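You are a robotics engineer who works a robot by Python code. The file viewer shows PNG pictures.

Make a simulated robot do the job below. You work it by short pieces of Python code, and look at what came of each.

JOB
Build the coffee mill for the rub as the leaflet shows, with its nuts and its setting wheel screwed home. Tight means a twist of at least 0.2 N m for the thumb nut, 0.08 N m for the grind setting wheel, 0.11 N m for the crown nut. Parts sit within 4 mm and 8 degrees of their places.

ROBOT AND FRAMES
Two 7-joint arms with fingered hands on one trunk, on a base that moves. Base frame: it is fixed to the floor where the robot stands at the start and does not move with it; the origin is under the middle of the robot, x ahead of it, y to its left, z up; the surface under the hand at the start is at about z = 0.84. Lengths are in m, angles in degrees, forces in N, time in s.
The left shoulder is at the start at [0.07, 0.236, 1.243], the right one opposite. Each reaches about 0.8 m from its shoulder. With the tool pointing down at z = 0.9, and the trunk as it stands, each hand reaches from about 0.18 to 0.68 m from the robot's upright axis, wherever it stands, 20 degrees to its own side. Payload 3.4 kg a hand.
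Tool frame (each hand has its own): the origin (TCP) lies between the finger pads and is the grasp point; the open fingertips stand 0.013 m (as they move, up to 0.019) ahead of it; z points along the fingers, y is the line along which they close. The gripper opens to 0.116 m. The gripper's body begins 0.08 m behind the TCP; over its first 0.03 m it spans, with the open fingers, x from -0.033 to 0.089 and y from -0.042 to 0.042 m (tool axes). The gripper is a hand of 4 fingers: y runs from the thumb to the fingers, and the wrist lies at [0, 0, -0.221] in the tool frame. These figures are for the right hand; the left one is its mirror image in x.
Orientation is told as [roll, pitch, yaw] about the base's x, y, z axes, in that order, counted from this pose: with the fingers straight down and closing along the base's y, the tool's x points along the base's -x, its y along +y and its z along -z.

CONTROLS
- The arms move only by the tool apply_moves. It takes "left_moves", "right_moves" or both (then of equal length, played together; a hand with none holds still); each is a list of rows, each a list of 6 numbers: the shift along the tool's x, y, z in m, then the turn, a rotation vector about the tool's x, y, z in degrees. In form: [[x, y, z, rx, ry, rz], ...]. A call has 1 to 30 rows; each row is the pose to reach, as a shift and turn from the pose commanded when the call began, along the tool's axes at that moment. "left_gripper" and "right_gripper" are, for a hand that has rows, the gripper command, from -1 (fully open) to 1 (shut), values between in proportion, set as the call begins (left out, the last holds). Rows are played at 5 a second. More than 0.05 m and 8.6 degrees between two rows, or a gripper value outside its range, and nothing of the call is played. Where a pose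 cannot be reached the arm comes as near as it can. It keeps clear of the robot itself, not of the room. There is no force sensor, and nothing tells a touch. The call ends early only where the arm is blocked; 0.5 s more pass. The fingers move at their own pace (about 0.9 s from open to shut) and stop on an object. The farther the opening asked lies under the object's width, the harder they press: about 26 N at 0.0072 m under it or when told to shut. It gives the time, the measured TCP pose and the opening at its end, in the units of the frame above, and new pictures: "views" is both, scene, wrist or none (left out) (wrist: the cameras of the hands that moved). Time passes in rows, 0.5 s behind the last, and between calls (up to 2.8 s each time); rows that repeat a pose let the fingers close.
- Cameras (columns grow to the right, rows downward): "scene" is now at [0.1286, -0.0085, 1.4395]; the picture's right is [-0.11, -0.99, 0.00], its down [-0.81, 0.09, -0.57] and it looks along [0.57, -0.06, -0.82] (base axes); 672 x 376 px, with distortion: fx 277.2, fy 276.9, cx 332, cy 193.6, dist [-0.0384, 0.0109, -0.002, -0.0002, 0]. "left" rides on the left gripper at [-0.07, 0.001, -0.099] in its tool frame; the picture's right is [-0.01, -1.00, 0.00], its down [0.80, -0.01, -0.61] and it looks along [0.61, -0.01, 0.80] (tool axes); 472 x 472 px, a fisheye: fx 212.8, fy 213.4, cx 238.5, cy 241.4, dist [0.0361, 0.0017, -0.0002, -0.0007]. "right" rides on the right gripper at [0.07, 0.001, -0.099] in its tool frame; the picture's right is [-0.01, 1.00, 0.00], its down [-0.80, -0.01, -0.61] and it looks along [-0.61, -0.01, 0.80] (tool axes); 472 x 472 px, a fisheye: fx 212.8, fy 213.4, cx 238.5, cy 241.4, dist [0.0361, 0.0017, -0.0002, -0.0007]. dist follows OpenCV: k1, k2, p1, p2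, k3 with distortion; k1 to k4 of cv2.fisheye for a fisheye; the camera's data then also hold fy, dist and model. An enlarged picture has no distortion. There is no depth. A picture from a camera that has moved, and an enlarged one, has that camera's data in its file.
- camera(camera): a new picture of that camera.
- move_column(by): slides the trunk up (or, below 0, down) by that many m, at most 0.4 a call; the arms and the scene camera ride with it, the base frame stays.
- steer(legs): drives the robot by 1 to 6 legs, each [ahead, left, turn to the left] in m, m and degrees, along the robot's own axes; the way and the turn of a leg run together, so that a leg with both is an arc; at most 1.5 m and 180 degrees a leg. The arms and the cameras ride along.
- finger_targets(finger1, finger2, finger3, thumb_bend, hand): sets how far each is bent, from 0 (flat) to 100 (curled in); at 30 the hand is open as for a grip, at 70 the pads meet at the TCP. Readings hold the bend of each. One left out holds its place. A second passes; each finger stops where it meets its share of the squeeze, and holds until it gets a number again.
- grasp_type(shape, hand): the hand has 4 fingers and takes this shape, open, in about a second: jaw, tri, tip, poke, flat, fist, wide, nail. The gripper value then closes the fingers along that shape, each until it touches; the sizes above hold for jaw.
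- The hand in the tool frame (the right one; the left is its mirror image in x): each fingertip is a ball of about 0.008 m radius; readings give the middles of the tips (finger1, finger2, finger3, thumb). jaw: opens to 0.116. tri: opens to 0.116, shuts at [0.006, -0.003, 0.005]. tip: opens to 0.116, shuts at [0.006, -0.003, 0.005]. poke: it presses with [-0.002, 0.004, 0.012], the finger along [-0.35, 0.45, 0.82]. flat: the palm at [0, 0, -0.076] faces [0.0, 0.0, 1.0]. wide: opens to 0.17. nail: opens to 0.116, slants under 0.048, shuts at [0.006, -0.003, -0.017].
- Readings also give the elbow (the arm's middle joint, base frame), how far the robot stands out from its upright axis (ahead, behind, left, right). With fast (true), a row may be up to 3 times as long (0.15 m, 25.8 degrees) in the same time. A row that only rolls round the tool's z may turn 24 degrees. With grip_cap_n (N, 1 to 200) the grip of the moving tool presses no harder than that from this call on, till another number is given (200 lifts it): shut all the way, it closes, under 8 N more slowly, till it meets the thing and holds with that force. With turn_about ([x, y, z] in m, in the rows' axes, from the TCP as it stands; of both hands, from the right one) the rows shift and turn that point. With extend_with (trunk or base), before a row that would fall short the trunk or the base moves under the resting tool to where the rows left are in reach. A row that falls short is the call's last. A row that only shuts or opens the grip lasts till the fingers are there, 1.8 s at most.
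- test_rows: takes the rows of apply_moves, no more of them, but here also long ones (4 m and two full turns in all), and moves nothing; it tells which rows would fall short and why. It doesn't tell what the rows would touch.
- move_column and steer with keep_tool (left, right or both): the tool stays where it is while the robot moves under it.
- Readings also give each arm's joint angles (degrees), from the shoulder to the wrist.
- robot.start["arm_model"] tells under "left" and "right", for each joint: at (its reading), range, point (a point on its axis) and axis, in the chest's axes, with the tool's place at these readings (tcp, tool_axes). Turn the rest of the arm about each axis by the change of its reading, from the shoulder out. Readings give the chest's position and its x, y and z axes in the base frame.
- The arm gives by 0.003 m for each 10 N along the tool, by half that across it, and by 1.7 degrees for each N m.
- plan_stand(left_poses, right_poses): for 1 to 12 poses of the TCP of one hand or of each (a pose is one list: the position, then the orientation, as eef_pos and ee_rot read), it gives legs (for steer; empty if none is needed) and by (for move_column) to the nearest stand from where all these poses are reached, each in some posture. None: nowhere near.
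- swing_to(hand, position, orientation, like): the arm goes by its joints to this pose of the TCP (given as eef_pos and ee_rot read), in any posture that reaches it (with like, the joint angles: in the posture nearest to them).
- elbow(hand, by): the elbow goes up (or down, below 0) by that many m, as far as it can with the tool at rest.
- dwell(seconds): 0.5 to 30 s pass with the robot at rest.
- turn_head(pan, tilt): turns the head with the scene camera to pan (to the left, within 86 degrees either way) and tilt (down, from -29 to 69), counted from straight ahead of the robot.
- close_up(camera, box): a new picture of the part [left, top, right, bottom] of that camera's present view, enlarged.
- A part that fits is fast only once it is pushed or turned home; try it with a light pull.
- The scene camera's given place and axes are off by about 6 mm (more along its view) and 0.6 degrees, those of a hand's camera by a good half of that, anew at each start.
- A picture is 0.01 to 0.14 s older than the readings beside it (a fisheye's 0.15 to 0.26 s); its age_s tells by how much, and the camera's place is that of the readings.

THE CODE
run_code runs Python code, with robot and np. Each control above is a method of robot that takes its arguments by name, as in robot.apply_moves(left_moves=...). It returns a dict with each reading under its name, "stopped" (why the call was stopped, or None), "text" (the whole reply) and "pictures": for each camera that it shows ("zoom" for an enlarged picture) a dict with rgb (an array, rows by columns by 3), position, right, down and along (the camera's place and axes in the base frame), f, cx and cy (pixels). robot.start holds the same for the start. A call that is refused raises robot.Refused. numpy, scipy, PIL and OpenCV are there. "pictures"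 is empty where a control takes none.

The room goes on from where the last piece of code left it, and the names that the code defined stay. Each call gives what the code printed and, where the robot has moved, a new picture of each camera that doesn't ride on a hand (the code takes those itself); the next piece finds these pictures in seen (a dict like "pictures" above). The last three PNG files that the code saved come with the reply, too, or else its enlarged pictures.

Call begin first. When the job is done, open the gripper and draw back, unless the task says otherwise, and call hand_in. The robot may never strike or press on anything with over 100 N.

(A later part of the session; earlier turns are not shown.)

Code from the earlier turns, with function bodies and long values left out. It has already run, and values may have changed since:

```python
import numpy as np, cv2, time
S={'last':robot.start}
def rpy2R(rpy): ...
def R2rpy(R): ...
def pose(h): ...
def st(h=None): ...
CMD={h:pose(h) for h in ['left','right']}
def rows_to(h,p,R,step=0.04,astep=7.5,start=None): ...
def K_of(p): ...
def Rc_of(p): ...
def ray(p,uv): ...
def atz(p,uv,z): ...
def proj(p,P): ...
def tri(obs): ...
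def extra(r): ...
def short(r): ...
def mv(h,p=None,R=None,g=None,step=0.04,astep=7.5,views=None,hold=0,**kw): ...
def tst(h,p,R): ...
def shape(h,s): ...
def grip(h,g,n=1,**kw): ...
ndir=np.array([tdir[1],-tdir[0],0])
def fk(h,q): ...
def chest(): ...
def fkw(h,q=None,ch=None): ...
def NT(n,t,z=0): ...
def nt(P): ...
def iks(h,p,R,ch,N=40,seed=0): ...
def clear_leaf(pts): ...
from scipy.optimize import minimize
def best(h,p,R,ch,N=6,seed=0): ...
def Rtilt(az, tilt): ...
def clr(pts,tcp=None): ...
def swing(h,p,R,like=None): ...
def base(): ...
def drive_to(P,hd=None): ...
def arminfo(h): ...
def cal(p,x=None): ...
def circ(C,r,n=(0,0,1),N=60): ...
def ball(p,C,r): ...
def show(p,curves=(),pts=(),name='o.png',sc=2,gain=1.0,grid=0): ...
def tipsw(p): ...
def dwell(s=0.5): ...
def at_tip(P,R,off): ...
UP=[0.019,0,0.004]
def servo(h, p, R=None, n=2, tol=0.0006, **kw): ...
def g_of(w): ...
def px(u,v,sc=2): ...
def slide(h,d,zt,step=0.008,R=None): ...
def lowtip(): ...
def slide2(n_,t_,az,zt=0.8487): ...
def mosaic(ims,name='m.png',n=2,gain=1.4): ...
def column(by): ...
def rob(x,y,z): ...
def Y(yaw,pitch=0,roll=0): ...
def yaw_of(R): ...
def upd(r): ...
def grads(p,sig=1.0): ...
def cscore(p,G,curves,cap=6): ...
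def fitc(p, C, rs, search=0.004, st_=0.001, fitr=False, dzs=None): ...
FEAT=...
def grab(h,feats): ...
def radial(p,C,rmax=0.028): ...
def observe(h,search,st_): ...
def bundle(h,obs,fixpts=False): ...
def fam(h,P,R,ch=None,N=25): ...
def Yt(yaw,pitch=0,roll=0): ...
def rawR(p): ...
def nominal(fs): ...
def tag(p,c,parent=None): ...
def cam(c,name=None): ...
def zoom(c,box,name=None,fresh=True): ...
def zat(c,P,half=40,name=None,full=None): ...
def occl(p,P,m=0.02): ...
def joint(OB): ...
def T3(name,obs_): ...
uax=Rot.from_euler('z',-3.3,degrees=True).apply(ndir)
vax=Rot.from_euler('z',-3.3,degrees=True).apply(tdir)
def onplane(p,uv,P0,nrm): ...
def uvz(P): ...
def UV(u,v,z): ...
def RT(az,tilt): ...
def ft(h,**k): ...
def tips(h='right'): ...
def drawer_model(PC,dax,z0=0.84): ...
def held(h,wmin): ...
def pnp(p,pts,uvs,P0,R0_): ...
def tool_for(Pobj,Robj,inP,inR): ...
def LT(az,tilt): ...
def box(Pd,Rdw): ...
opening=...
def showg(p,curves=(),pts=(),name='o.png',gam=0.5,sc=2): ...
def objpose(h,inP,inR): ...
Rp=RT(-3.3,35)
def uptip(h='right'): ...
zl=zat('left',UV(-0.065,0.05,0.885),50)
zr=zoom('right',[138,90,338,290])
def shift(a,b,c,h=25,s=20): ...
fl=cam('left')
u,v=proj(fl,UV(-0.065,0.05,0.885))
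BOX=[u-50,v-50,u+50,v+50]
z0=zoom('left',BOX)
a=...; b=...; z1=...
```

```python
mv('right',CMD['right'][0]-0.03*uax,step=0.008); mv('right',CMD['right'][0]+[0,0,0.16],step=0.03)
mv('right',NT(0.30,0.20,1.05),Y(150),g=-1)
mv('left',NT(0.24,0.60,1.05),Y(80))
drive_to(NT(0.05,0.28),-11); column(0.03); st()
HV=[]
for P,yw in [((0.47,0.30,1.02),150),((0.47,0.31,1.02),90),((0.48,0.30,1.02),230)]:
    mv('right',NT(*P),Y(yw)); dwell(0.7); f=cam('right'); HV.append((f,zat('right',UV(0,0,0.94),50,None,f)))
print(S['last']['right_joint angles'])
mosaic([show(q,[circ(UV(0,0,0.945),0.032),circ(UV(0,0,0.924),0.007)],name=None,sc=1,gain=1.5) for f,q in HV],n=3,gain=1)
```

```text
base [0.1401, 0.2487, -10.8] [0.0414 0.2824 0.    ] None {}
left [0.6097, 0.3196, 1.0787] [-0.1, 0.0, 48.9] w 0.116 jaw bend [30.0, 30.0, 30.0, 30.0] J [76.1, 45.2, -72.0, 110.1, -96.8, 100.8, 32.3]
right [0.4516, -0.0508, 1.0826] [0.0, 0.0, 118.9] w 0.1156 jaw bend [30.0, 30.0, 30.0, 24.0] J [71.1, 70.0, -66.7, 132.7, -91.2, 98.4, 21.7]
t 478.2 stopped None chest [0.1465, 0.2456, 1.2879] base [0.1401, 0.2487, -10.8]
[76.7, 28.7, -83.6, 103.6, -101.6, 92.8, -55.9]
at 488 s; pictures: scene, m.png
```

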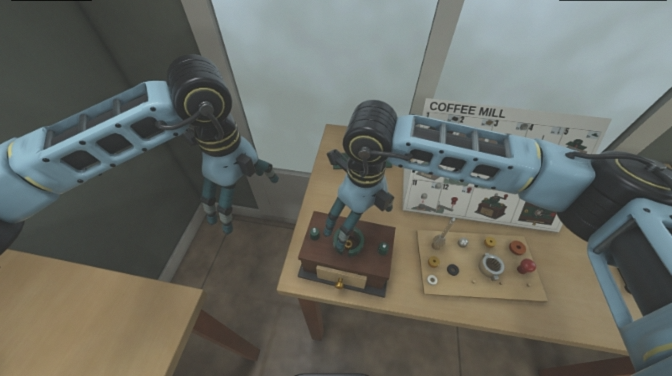

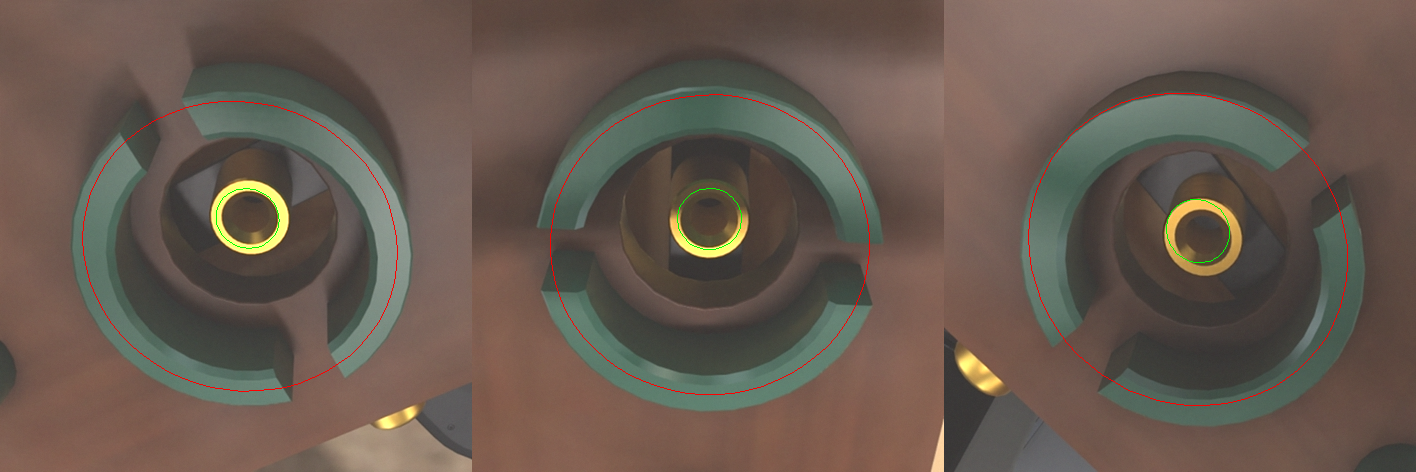

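```python
def mfit(views,C,rs,search=0.002,it=2,fitr=True):
    C=np.array(C,float); rs=np.array(rs,float)
    for k in range(it):
        ob=[];sr=[];scs=[]
        for q in views:
            c,r_,sc=fitc(q,C,rs,search if k==0 else 0.001,0.001 if k==0 else 0.0005,fitr); ob.append((q,proj(q,c))); sr.append(r_[0]/rs[0]); scs.append(round(sc,1))
        C,e=tri(ob)
    print('uvz',uvz(C),'nt',nt(C),'res',e,'r',rs*np.mean(sr),'sc',scs); return C
vs=[q for f,q in HV]
c0=atz(vs[1],(709-472,220),0.924); print(radial(vs[1],c0,0.012))
BU=mfit(vs,c0,[0.006,0.0087])
c0=np.array([BU[0],BU[1],0.946]); print(radial(vs[1],fitc(vs[1],c0,[0.034],0.002,0.001,True)[0],0.04))
HO=mfit(vs,c0,[0.0268,0.034])
zs=[(zat('right',UV(0,0.078,0.953),40),zat('right',UV(0,-0.078,0.953),40))]
mosaic([show(q,[circ(HO,0.034),circ(HO,0.0268),circ(BU,0.0087)],name=None,sc=1,gain=1.5) for q in vs]+[q['rgb']*1.4 for q in zs[0]],n=3,gain=1)
```

```text
[(np.float64(0.0037), np.float64(0.44)), (np.float64(0.0049), np.float64(0.3)), (np.float64(0.0063), np.float64(1.89)), (np.float64(0.0086), np.float64(1.89))]
uvz [ 0.0005 -0.001   0.9262] nt [0.4704 0.3178 0.9262] res [0.34, 0.41, 0.14] r [0.006  0.0087] sc [np.float64(2.8), np.float64(1.7), np.float64(2.1)]
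[(np.float64(0.0023), np.float64(0.69)), (np.float64(0.0257), np.float64(0.79)), (np.float64(0.0275), np.float64(0.67)), (np.float64(0.0347), np.float64(1.08))]
uvz [ 0.0006 -0.0011  0.9499] nt [0.4704 0.3178 0.9499] res [0.26, 0.36, 0.13] r [0.0268 0.034 ] sc [np.float64(1.0), np.float64(0.9), np.float64(0.8)]
at 488 s; pictures: m.png
```

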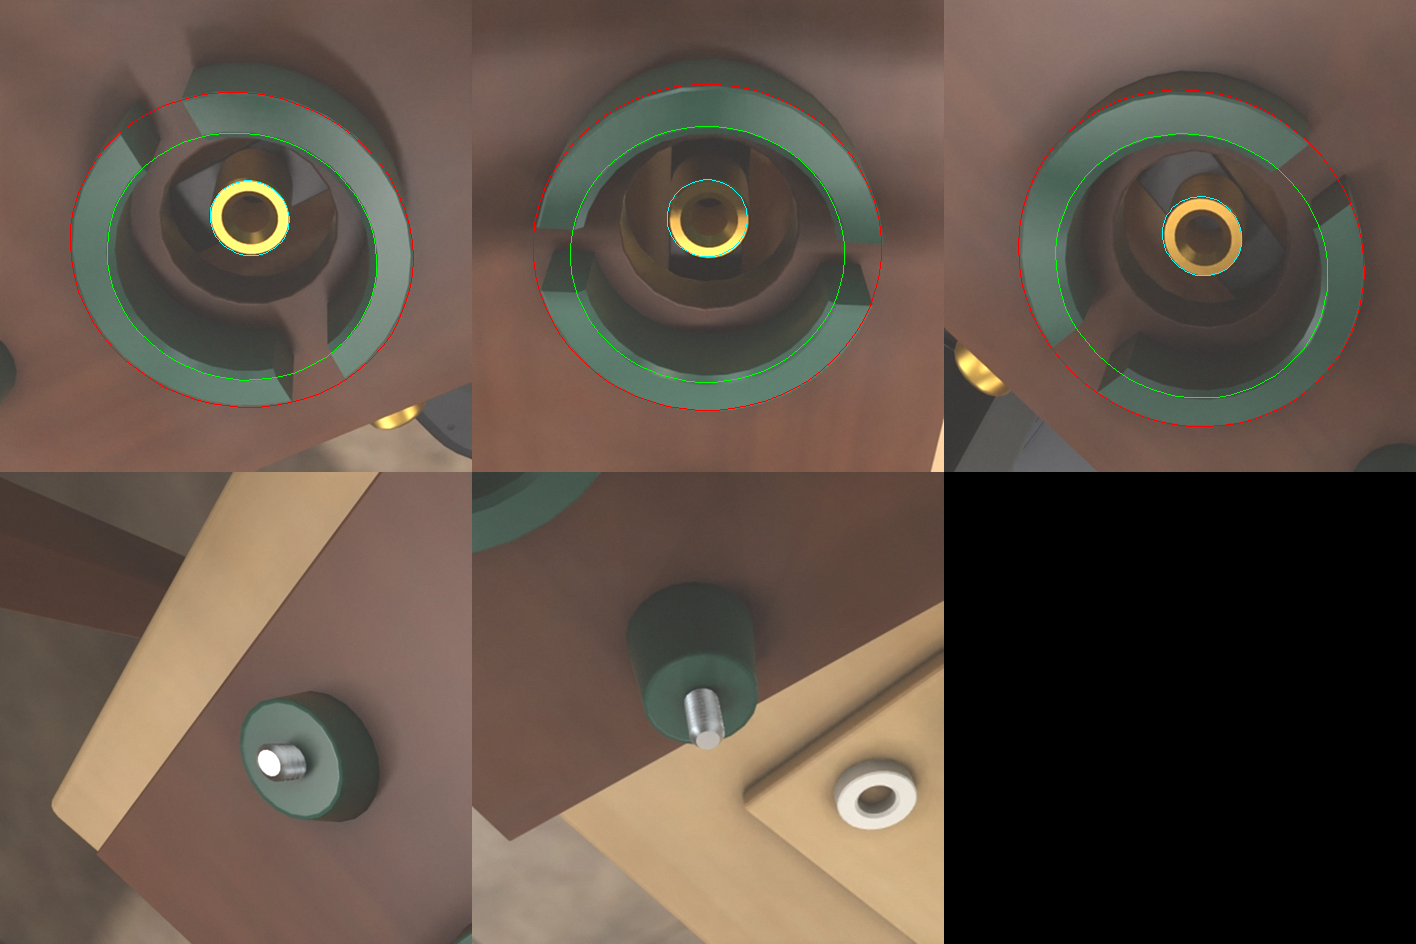

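```python
MC=np.array([BU[0],BU[1],0.])
pp=[atz(vs[1],(u-472,v),0.949) for u,v in [(538,227),(541,291),(883,244),(872,305)]]
for q in pp: print(uvz(q))
d=nt((pp[2]+pp[3])/2)-nt((pp[0]+pp[1])/2); print(np.degrees(np.arctan(d[1]/d[0])),np.linalg.norm(pp[0]-pp[1]),np.linalg.norm(pp[2]-pp[3]))
RG=FEAT['ring'][0]
mv('right',NT(0.48,0.15,1.04),Y(190)); mv('right',RG*[1,1,0]+[0,0,0.95]-0.02*ndir,Y(190)); dwell(0.7)
f=cam('right'); zr=zat('right',RG,50,None,f); show(zr,[circ(RG,0.0245)],name='o1.png',gain=1.3)
```

```text
[ 0.0329 -0.0061  0.949 ]
[0.0331 0.0074 0.949 ]
[-0.0339 -0.0057  0.949 ]
[-0.0338  0.0074  0.949 ]
-3.5009754592971034 0.013497516381386382 0.01313361103668202
at 493 s; pictures: scene, o1.png
```

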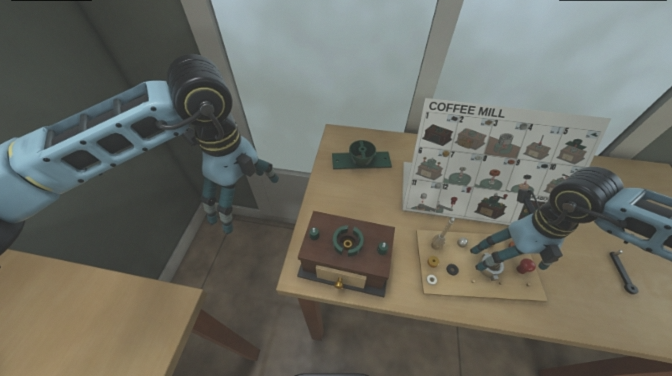

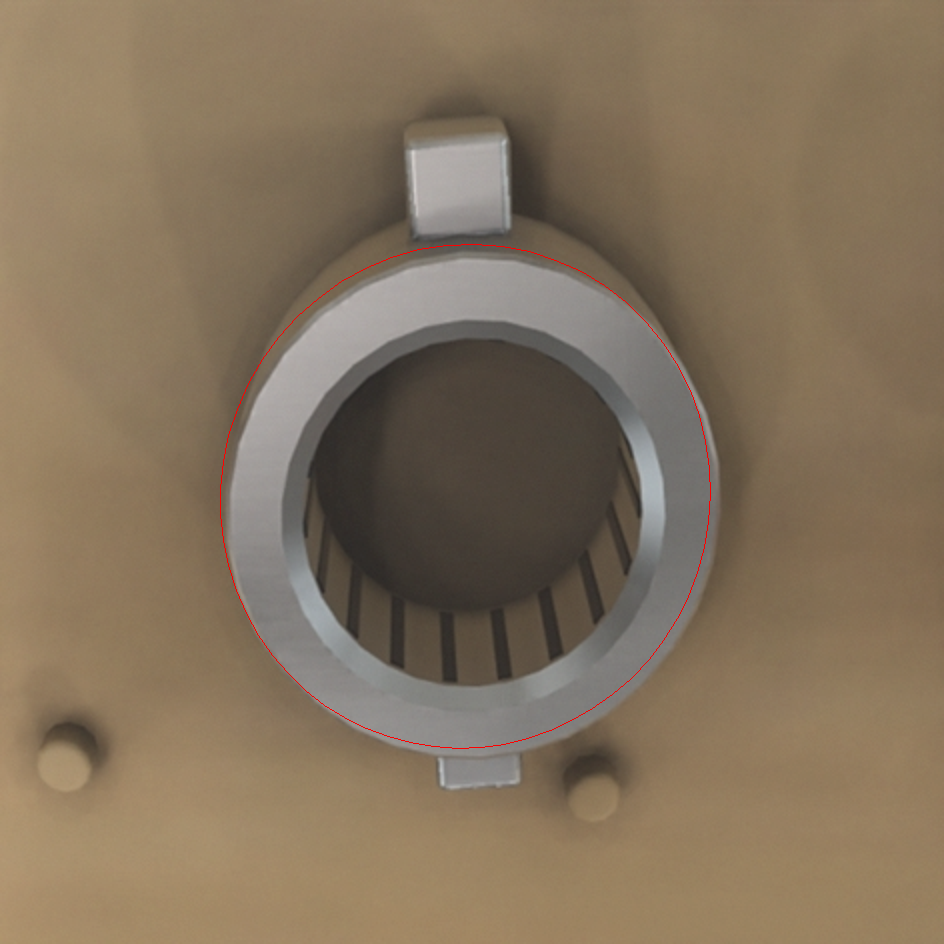

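```python
c,r_,sc=fitc(zr,RG,[0.0193,0.0244],0.002,0.001,True); print(nt(c),r_)
a,b=atz(zr,px(458,143),0.864),atz(zr,px(480,788),0.864); d=nt(a)-nt(b); azr=np.degrees(np.arctan2(d[1],d[0])); print(azr,np.linalg.norm(d),nt((a+b)/2))
RGc=(c+RG)/2
Rr=RT(azr,0); Tr=np.array([RGc[0],RGc[1],0.8735-0.007+0.004])
mv('right',Tr+[0,0,0.035],Rr,g=g_of(0.048),step=0.02); print(servo('right',Tr+[0,0,0.035]))
mv('right',CMD['right'][0]-[0,0,0.035],step=0.008); dwell(); print(pose('right')[0]-Tr)
z=zat('right',RGc,75); a=show(z,[circ(RGc,0.0245)]+[ball(z,c,0.008) for c in tipsw(z)],name='o1.png',gain=1.3)
grip('right',1,5,grip_cap_n=20); dwell(); tips()
z=zat('right',RGc,75); show(z,[circ(RGc,0.0245)]+[ball(z,c,0.008) for c in tipsw(z)],name='o2.png',gain=1.3)
```

```text
[ 0.5019 -0.03    0.8735] [0.0193 0.0244]
12.685428157432991 0.06516271429563443 [ 0.502  -0.0301  0.864 ]
[-0.0009 -0.0006 -0.0018]
[-0.0019 -0.0007 -0.0013]
right w 0.0304 [60.0, 60.0, 61.0, 60.0] [[0.0185, 0.0231, 0.0044], [-0.0192, 0.0218, 0.0044], [-0.0179, -0.0211, 0.0043], [0.0198, -0.0213, 0.0037]]
at 501 s; pictures: scene, o1.png, o2.png
```

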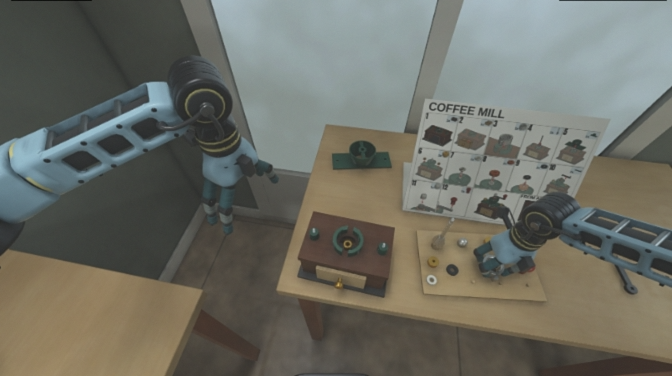

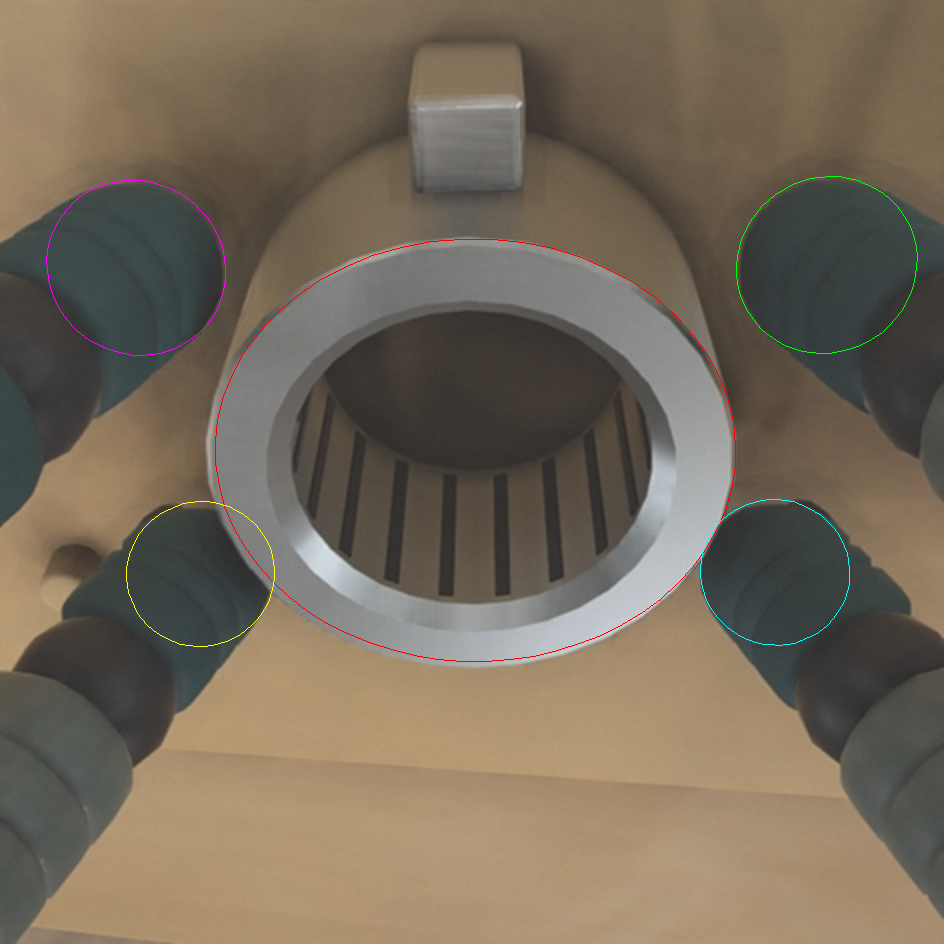

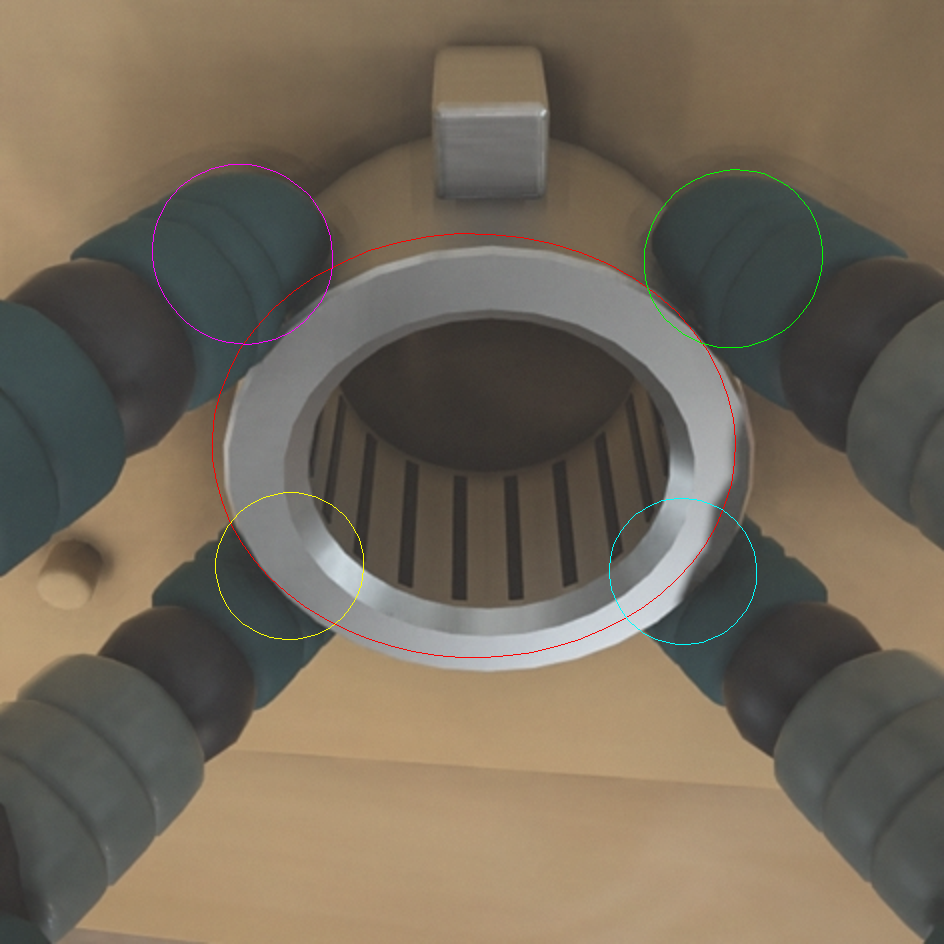

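```python
def totool(p,P): return p['tcp'][1].T@(np.array(P)-p['tcp'][0])
def fromtool(p,P): return p['tcp'][0]+p['tcp'][1]@np.array(P)
def fit3(p,C,rs,nrm=(0,0,1),dzs=None,freez=True,freen=True,search=0.002):
    rs=np.atleast_1d(rs); dzs=np.zeros(len(rs)) if dzs is None else dzs
    C=fitc(p,C,rs,search,0.001,False,dzs)[0]; n0=np.array(nrm,float); view=(C-p['position'])/np.linalg.norm(C-p['position'])
    def par(x):
        n=n0+(np.array([x[3],x[4],0])*50 if freen else 0); n=n/np.linalg.norm(n)
        return C+[x[0],x[1],0]+(view*x[2]*3 if freez else 0),n
    x=np.zeros(5)
    for sig in (2.0,1.0):
        G=grads(p,sig)
        def f(x):
            c,n=par(x); return -cscore(p,G,[circ(c+n*dz,r,n,N=72) for r,dz in zip(rs,dzs)])+1e2*(x[2:]@x[2:])
        o=minimize(f,x,method='Nelder-Mead',options=dict(initial_simplex=x+np.vstack([np.zeros(5),np.eye(5)*0.0003]),xatol=1e-5,fatol=1e-4,maxfev=600)); x=o.x
    c,n=par(x); return c,n,-o.fun
c,n_,sc=fit3(z,RGc,[0.0193,0.0244],freez=False,freen=False); print(totool(z,c),sc)
mv('right',CMD['right'][0]+[0,0,0.03],step=0.008); dwell(); held('right',0.026)
z=zoom('right',[163,160,313,310]); c,n_,sc=fit3(z,fromtool(z,[0,0.001,-0.004]),[0.0193,0.0244]); print(totool(z,c),n_,sc)
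ringP=totool(z,c)
mv('right',CMD['right'][0]+[0,0,0.11],step=0.02)
Rm=RT(-3.4,0)
mv('right',UV(0,0,1.005),Rm,step=0.02); held('right',0.026)
mv('left',NT(0.47,0.52,1.0),LT(-93,45)); dwell(0.7); st()
z=zoom('right',[163,150,313,300]); c,n_,sc=fit3(z,fromtool(z,ringP),[0.0193,0.0244]); print(totool(z,c),n_,sc)
show(z,[circ(c,0.0244,n_),circ(c,0.0193,n_)],name='o1.png',gain=1.3)
zl=zat('left',UV(0,0,0.97),60); show(zl,[circ(c,0.0244,n_),circ(c-n_*0.026,0.0244,n_),circ(HO,0.034)],name='o2.png',gain=1.3)
```

```text
[-0.0009  0.0007 -0.0043] 1.5377925675608448
[-0.0002  0.0006 -0.0053] [-0.0129 -0.0084  0.9999] 1.6781333379761678
left [0.6247, 0.3151, 1.001] [-0.1, -44.8, -114.1] w 0.116 jaw bend [30.0, 30.0, 30.0, 30.0] J [56.0, 54.9, -67.3, 89.8, -64.5, 72.8, -170.9]
right [0.5555, 0.1297, 1.0046] [0.1, 0.1, 155.6] w 0.0301 jaw bend [60.0, 61.0, 61.0, 60.0] J [72.4, 24.8, -81.8, 101.8, -105.8, 93.7, -1.1]
t 515.7 stopped None chest [0.1476, 0.2472, 1.2908] base [0.1401, 0.2487, -10.8]
[-0.      0.0001 -0.0052] [0.0058 0.0048 1.    ] 1.4232728037705231
at 516 s; pictures: scene, o1.png, o2.png
```

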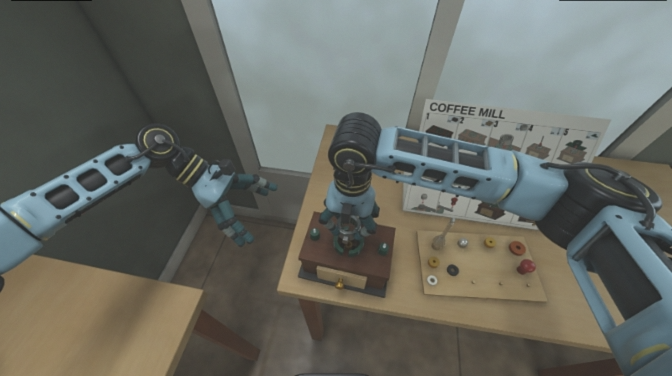

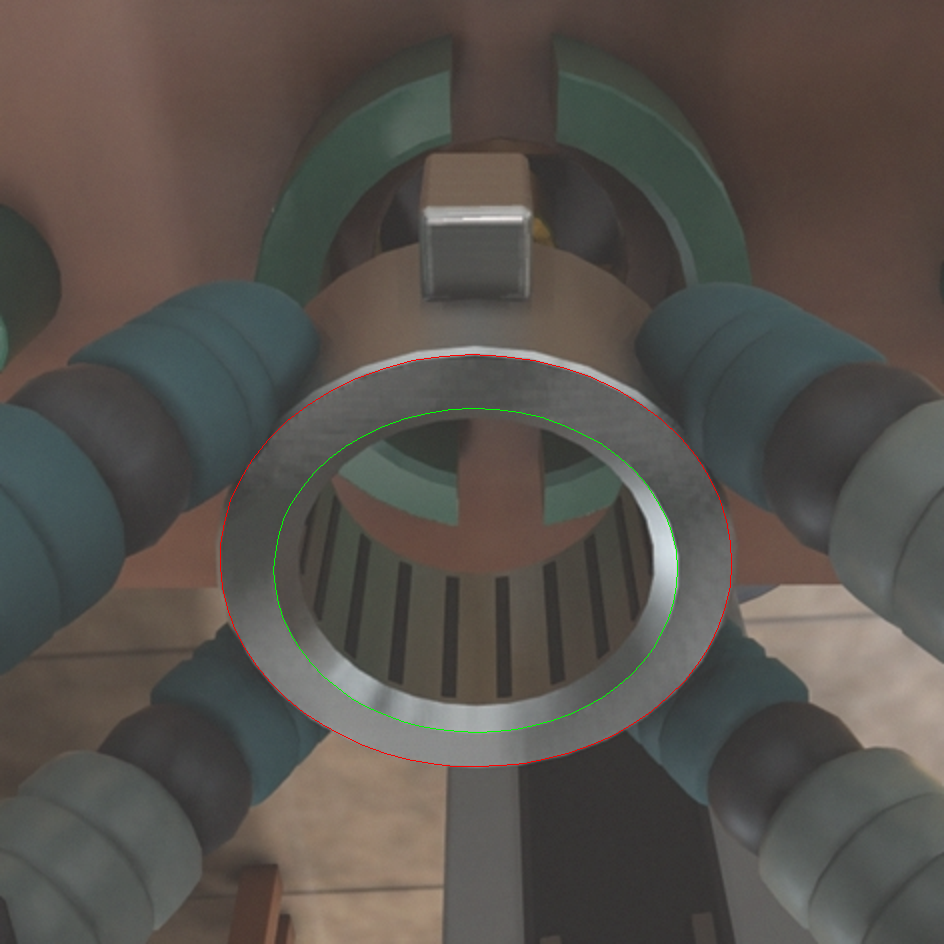

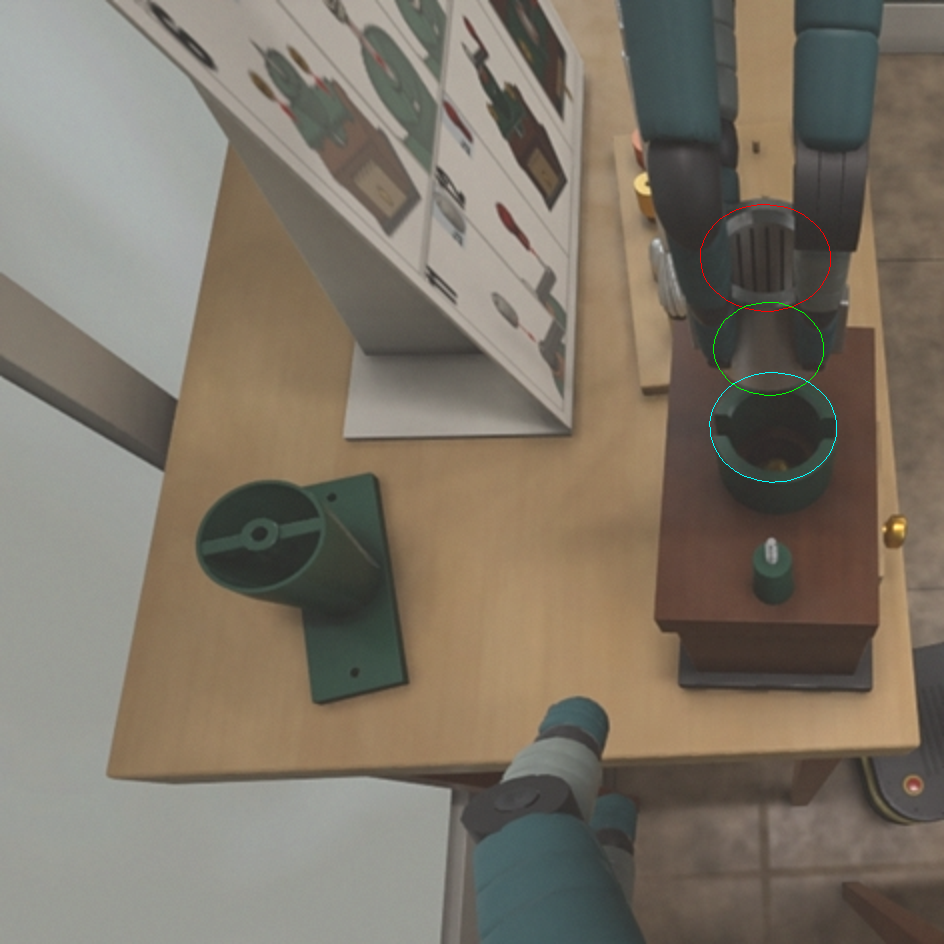

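```python
ringP=np.array([-0.0003,0.0003,-0.005])
def place(h,Pw,inP,R=None,**kw):
    R=CMD[h][1] if R is None else R
    T=np.array(Pw)-R@np.array(inP); off=CMD[h][0]-pose(h)[0]
    mv(h,T+np.clip(off,-0.004,0.004),R,**kw); return servo(h,T)
print(place('right',UV(0,0,0.949+0.026+0.004),ringP,step=0.01))
mv('left',NT(0.47,0.54,1.0),Y(90)); mv('left',NT(0.46,0.48,0.97),Y(88,40)); dwell(0.7); st('left')
z=zoom('right',[163,150,313,300]); c,n_,sc=fit3(z,fromtool(z,ringP),[0.0193,0.0244],freen=False); print(totool(z,c),uvz(c))
show(z,[circ(c,0.0244),circ(HO,0.034),circ(HO,0.0268)],name='o1.png',gain=1.3)
zl=zat('left',UV(0,0,0.96),45); show(zl,[circ(c,0.0244),circ(c-[0,0,0.026],0.0244),circ(HO,0.034)],name='o2.png',gain=1.5)
```

```text
[ 0.0005  0.0004 -0.0004]
STOPPED/SHORT None {'left hand out of reach, approached as far as the arm can': 'row 2 (row 2: joint 7 at its end (1 is at the shoulder); short by 0.001 m and 9.0 degrees)', "left joints allow a turn about the tool's z of": [0.0, -340.0]}
Traceback (most recent call last):
  File "code83", line 8, in <module>
    mv('left',NT(0.47,0.54,1.0),Y(90)); mv('left',NT(0.46,0.48,0.97),Y(88,40)); dwell(0.7); st('left')
    ~~^^^^^^^^^^^^^^^^^^^^^^^^^^^^^^^^
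  File "code11", line 21, in mv
    print('STOPPED/SHORT',r['stopped'],extra(r)); CMD[h]=pose(h); raise RuntimeError('move short')
                                                                  ^^^^^^^^^^^^^^^^^^^^^^^^^^^^^^^^
RuntimeError: move short
at 522 s; pictures: scene
```

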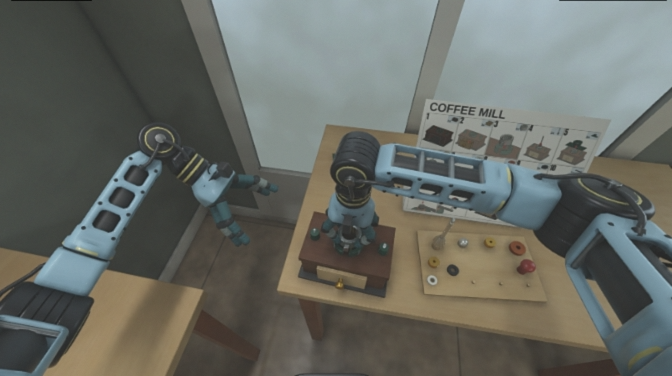

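```python
mv('left',NT(0.46,0.56,1.03),Y(-40)); mv('left',None,Y(60)); mv('left',NT(0.46,0.48,0.97),Y(88,40)); dwell(0.7); st('left')
z=zoom('right',[163,150,313,300]); c,n_,sc=fit3(z,fromtool(z,ringP),[0.0193,0.0244],freen=False); print(totool(z,c),uvz(c))
show(z,[circ(c,0.0244),circ(HO,0.034),circ(HO,0.0268)],name='o1.png',gain=1.3)
zl=zat('left',UV(0,0,0.96),45); show(zl,[circ(c,0.0244),circ(c-[0,0,0.026],0.0244),circ(HO,0.034)],name='o2.png',gain=1.5)
```

```text
left [0.6018, 0.281, 0.97] [0.6, 40.0, 67.3] w 0.116 jaw bend [30.0, 30.0, 30.0, 30.0] J [36.3, 44.6, -45.3, 95.8, -87.6, 78.9, 20.5]
t 531.3 stopped None chest [0.1472, 0.2468, 1.2923] base [0.1401, 0.2487, -10.8]
[ 0.0002  0.0002 -0.0055] [0.0007 0.0004 0.9806]
at 531 s; pictures: scene, o1.png, o2.png
```

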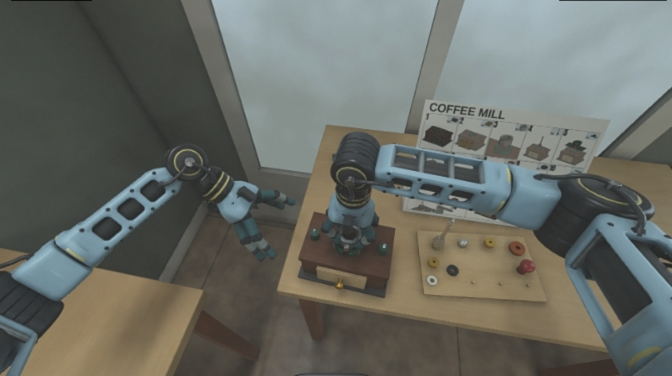

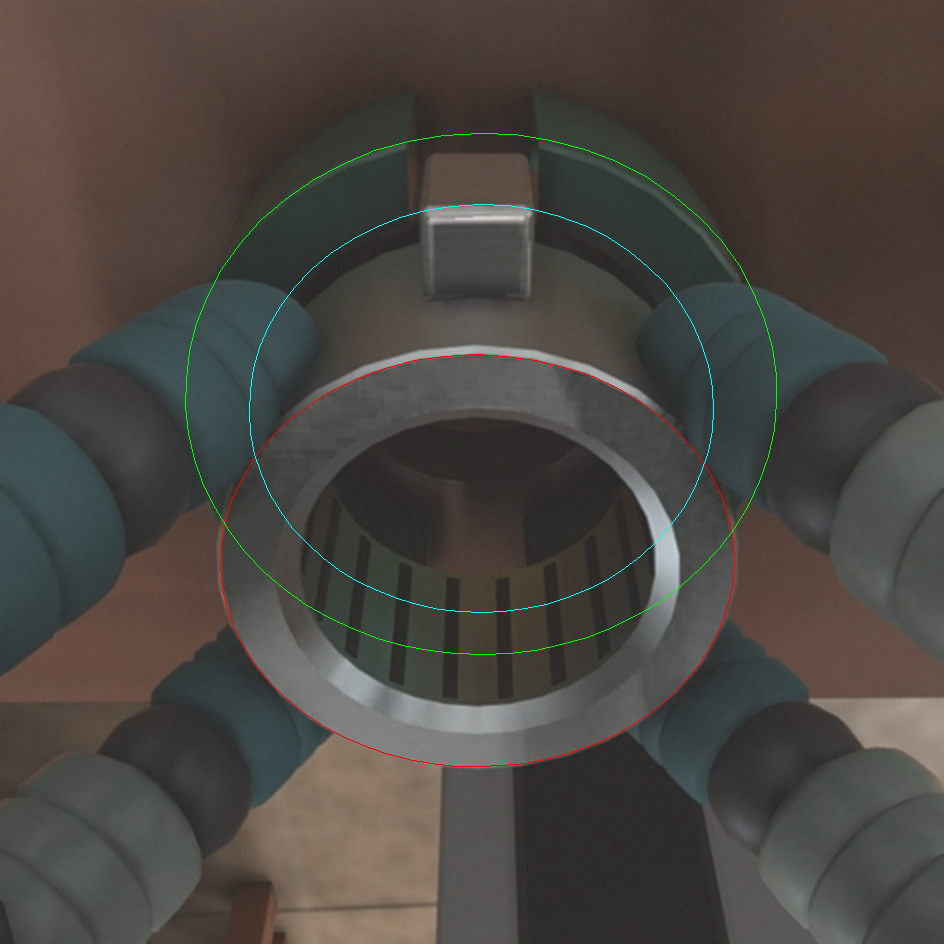

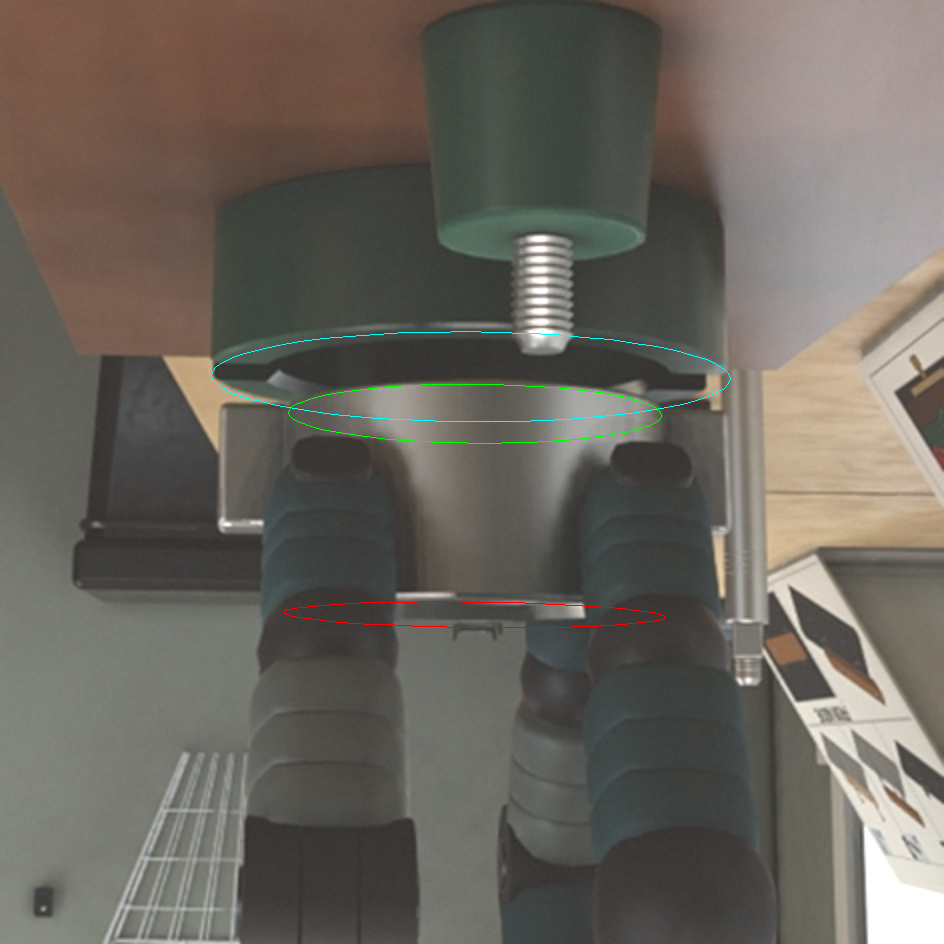

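```python
def flip(im): return np.array(im)[::-1,::-1]
mv('right',CMD['right'][0]-0.0008*uax+0.0004*vax)
mv('right',CMD['right'][0]-[0,0,0.014],step=0.003); dwell(); print(uvz(pose('right')[0]),uvz(CMD['right'][0])); tips()
zl=zat('left',UV(0,0,0.96),45); a=flip(zl['rgb'])
grip('right',g_of(0.045),4); dwell()
zl=zat('left',UV(0,0,0.96),45); b=flip(zl['rgb'])
mv('right',CMD['right'][0]+[0,0,0.025],step=0.008); dwell()
zl=zat('left',UV(0,0,0.96),45); c=flip(zl['rgb']); mosaic([a,b,c],n=3,gain=1.5)
z=zat('right',UV(0,0,0.95),70); show(z,[circ(UV(0,0,0.955),0.0244),circ(HO,0.034)],name='o1.png',gain=1.3)
```

```text
[-0.0003 -0.0005  0.9624] [-0.001   0.0003  0.9612]
right w 0.0299 [60.0, 61.0, 61.0, 60.0] [[0.0185, 0.022, 0.0046], [-0.0192, 0.0218, 0.0044], [-0.0179, -0.0211, 0.0043], [0.0193, -0.0221, 0.0037]]
at 538 s; pictures: scene, m.png, o1.png
```

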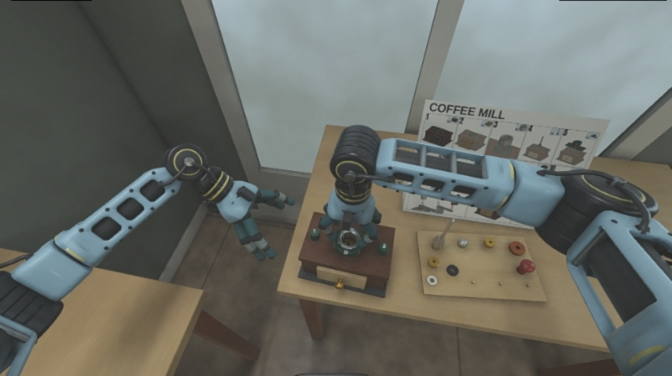

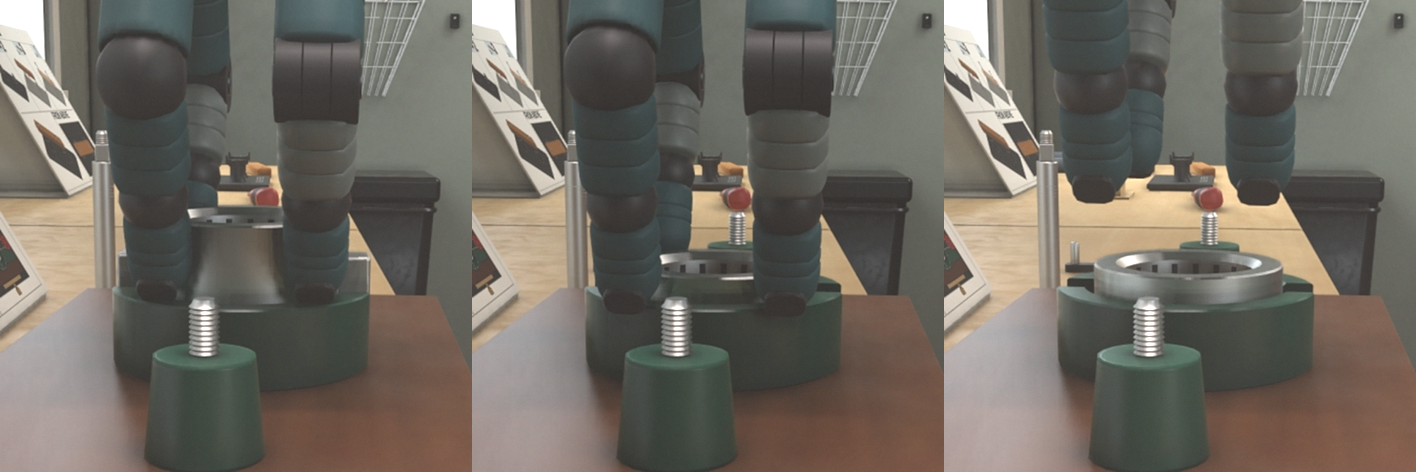

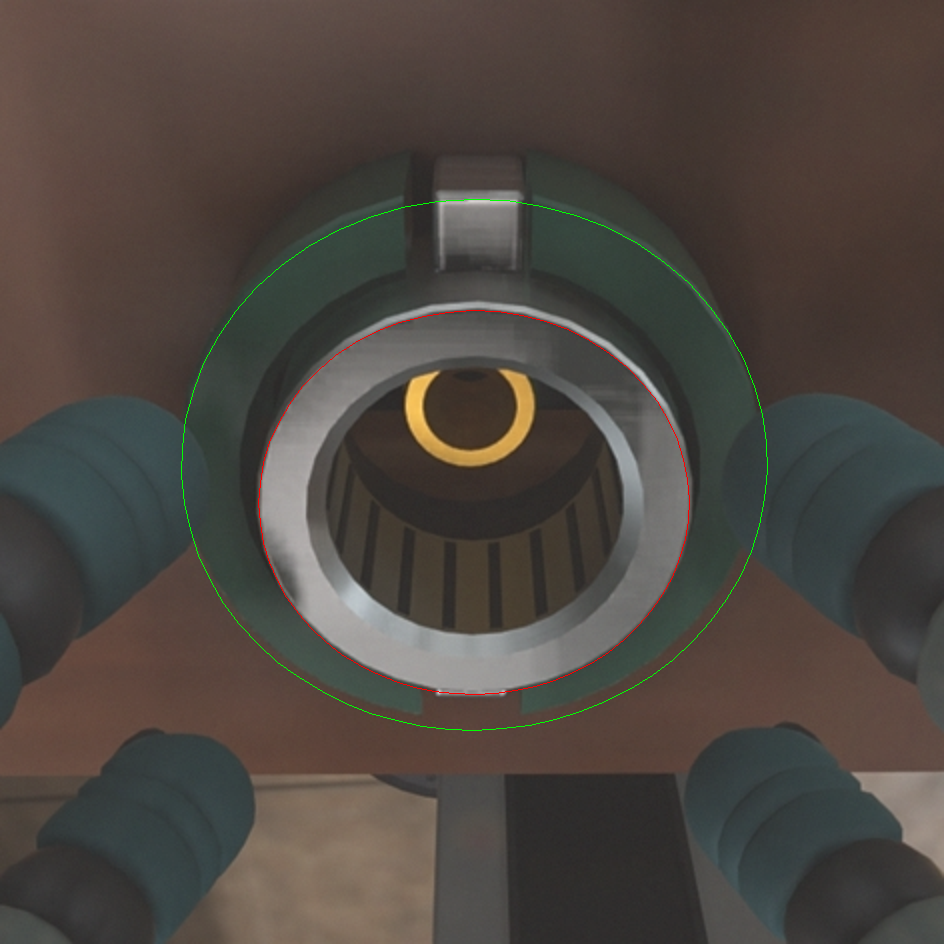

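```python
z0=zat('left',UV(0,0,0.96),45)
grip('right',g_of(0.004),3)
mv('right',UV(0,0,0.955+0.012+0.004),step=0.005); mv('right',CMD['right'][0]-[0,0,0.009],step=0.002); dwell(); print(uvz(pose('right')[0]),uvz(CMD['right'][0]))
mv('right',CMD['right'][0]+[0,0,0.04],step=0.01); dwell()
z1=zat('left',UV(0,0,0.96),45); print(shift(z0['rgb'],z1['rgb'],(160,205),h=18),shift(z0['rgb'],z1['rgb'],(270,160),h=18))
mv('right',CMD['right'][0]+[0,0,0.04],g=-1)
mv('right',NT(0.42,0.05,1.04),Y(90))
SV=[]
for P,R in [((0.43,0.0,0.97),Y(55,-30)),((0.52,-0.03,0.99),Y(95,-25))]:
    mv('right',NT(*P),R); dwell(0.7); f=cam('right'); SV.append((f,zat('right',NT(0.555,0.095,0.92),75,None,f),zat('right',NT(0.555,0.095,0.985),40,None,f),zat('right',NT(0.555,0.095,0.875),40,None,f)))
mosaic([flip(q['rgb']) for s_ in SV for q in s_[1:]],n=3,gain=1.3)
```

```text
pos err right [ 0.0006 -0.0018  0.0073] {"right joints allow a turn about the tool's z of": [190.0, -170.0]}
[ 0.0013 -0.0013  0.9693] [0.    0.    0.962]
[0.06 4.95 0.99] [-0.02  4.83  0.98]
at 555 s; pictures: scene, m.png
```

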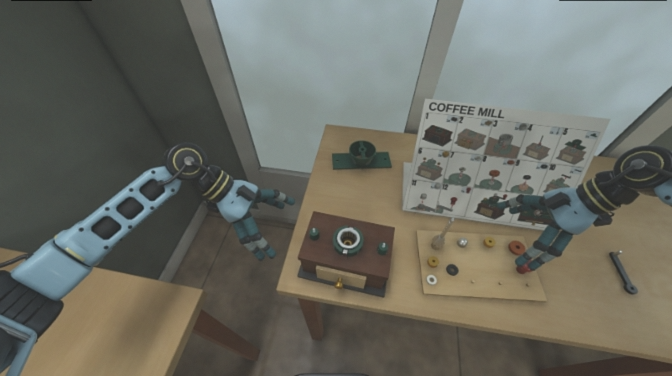

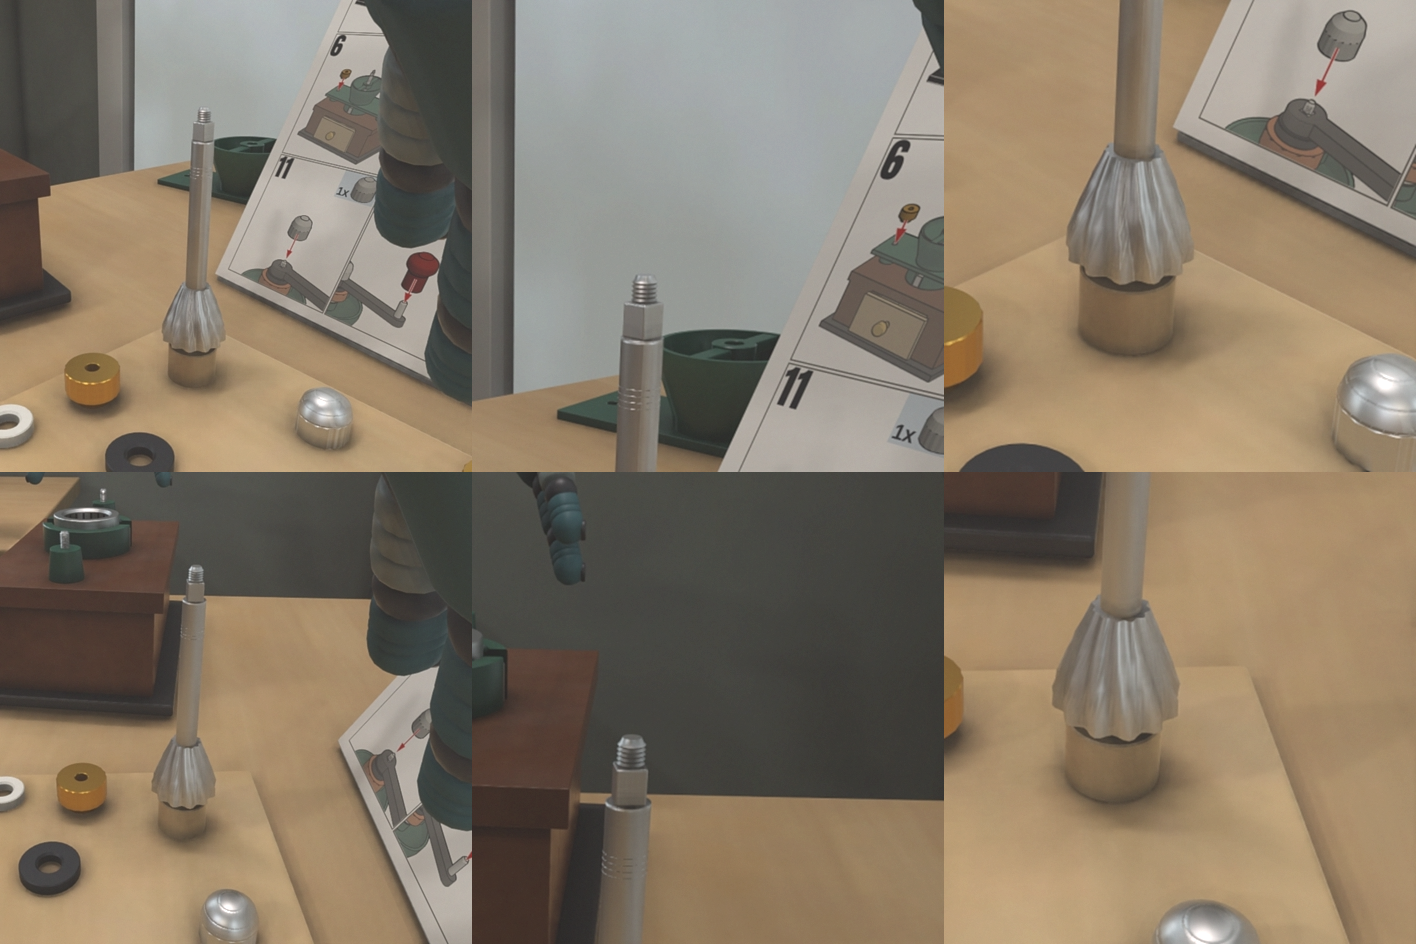

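```python
F=lambda u,v:(471-u%472,471-v%472)
A_,B_=SV[0],SV[1]
ST=T3('top',[(A_[2],F(645,277)),(B_[2],F(631,738))])
SQ=T3('sq top',[(A_[2],F(644,306)),(B_[2],F(630,769))])
SH=T3('shoulder',[(A_[2],F(641,340)),(B_[2],F(628,803))])
TH1=T3('thread top',[(A_[2],F(639,385)),(B_[2],F(625,850))])
TH2=T3('thread bot',[(A_[2],F(637,408)),(B_[2],F(623,874))])
CT=T3('cone top',[(A_[3],F(1134,152)),(B_[3],F(1123,606))])
CW=T3('cone wide',[(A_[3],F(1130,247)),(B_[3],F(1116,703))])
CB=T3('collar bot',[(A_[3],F(1126,325)),(B_[3],F(1112,772))])
def wid(p,P,dpx): return np.linalg.norm(P-p['position'])/p['f']*dpx
print('d shaft',wid(B_[2],SH,46),'thread',wid(B_[2],ST,30),'sq',wid(B_[2],SQ,33),'cone',wid(A_[3],CW,128),'collar',wid(A_[3],CB,96))
show(B_[2],name='o1.png',gain=1.5); show(A_[2],name='o2.png',gain=1.5)
```

```text
top [0.5424 0.0963 0.9811] [0.15, 0.15]
sq top [0.5426 0.0963 0.9746] [0.22, 0.22]
shoulder [0.5426 0.0968 0.9668] [0.14, 0.14]
thread top [0.5426 0.0966 0.9563] [0.21, 0.21]
thread bot [0.5425 0.0967 0.9506] [0.3, 0.3]
cone top [0.5432 0.0971 0.8979] [0.0, 0.0]
cone wide [0.5428 0.0958 0.8715] [0.96, 0.96]
collar bot [0.5429 0.0961 0.8489] [0.62, 0.62]
d shaft 0.009966466158061514 thread 0.006371093304056174 sq 0.007064014356302694 cone 0.032058942316705474 collar 0.02503097154308761
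at 555 s; pictures: o1.png, o2.png
```

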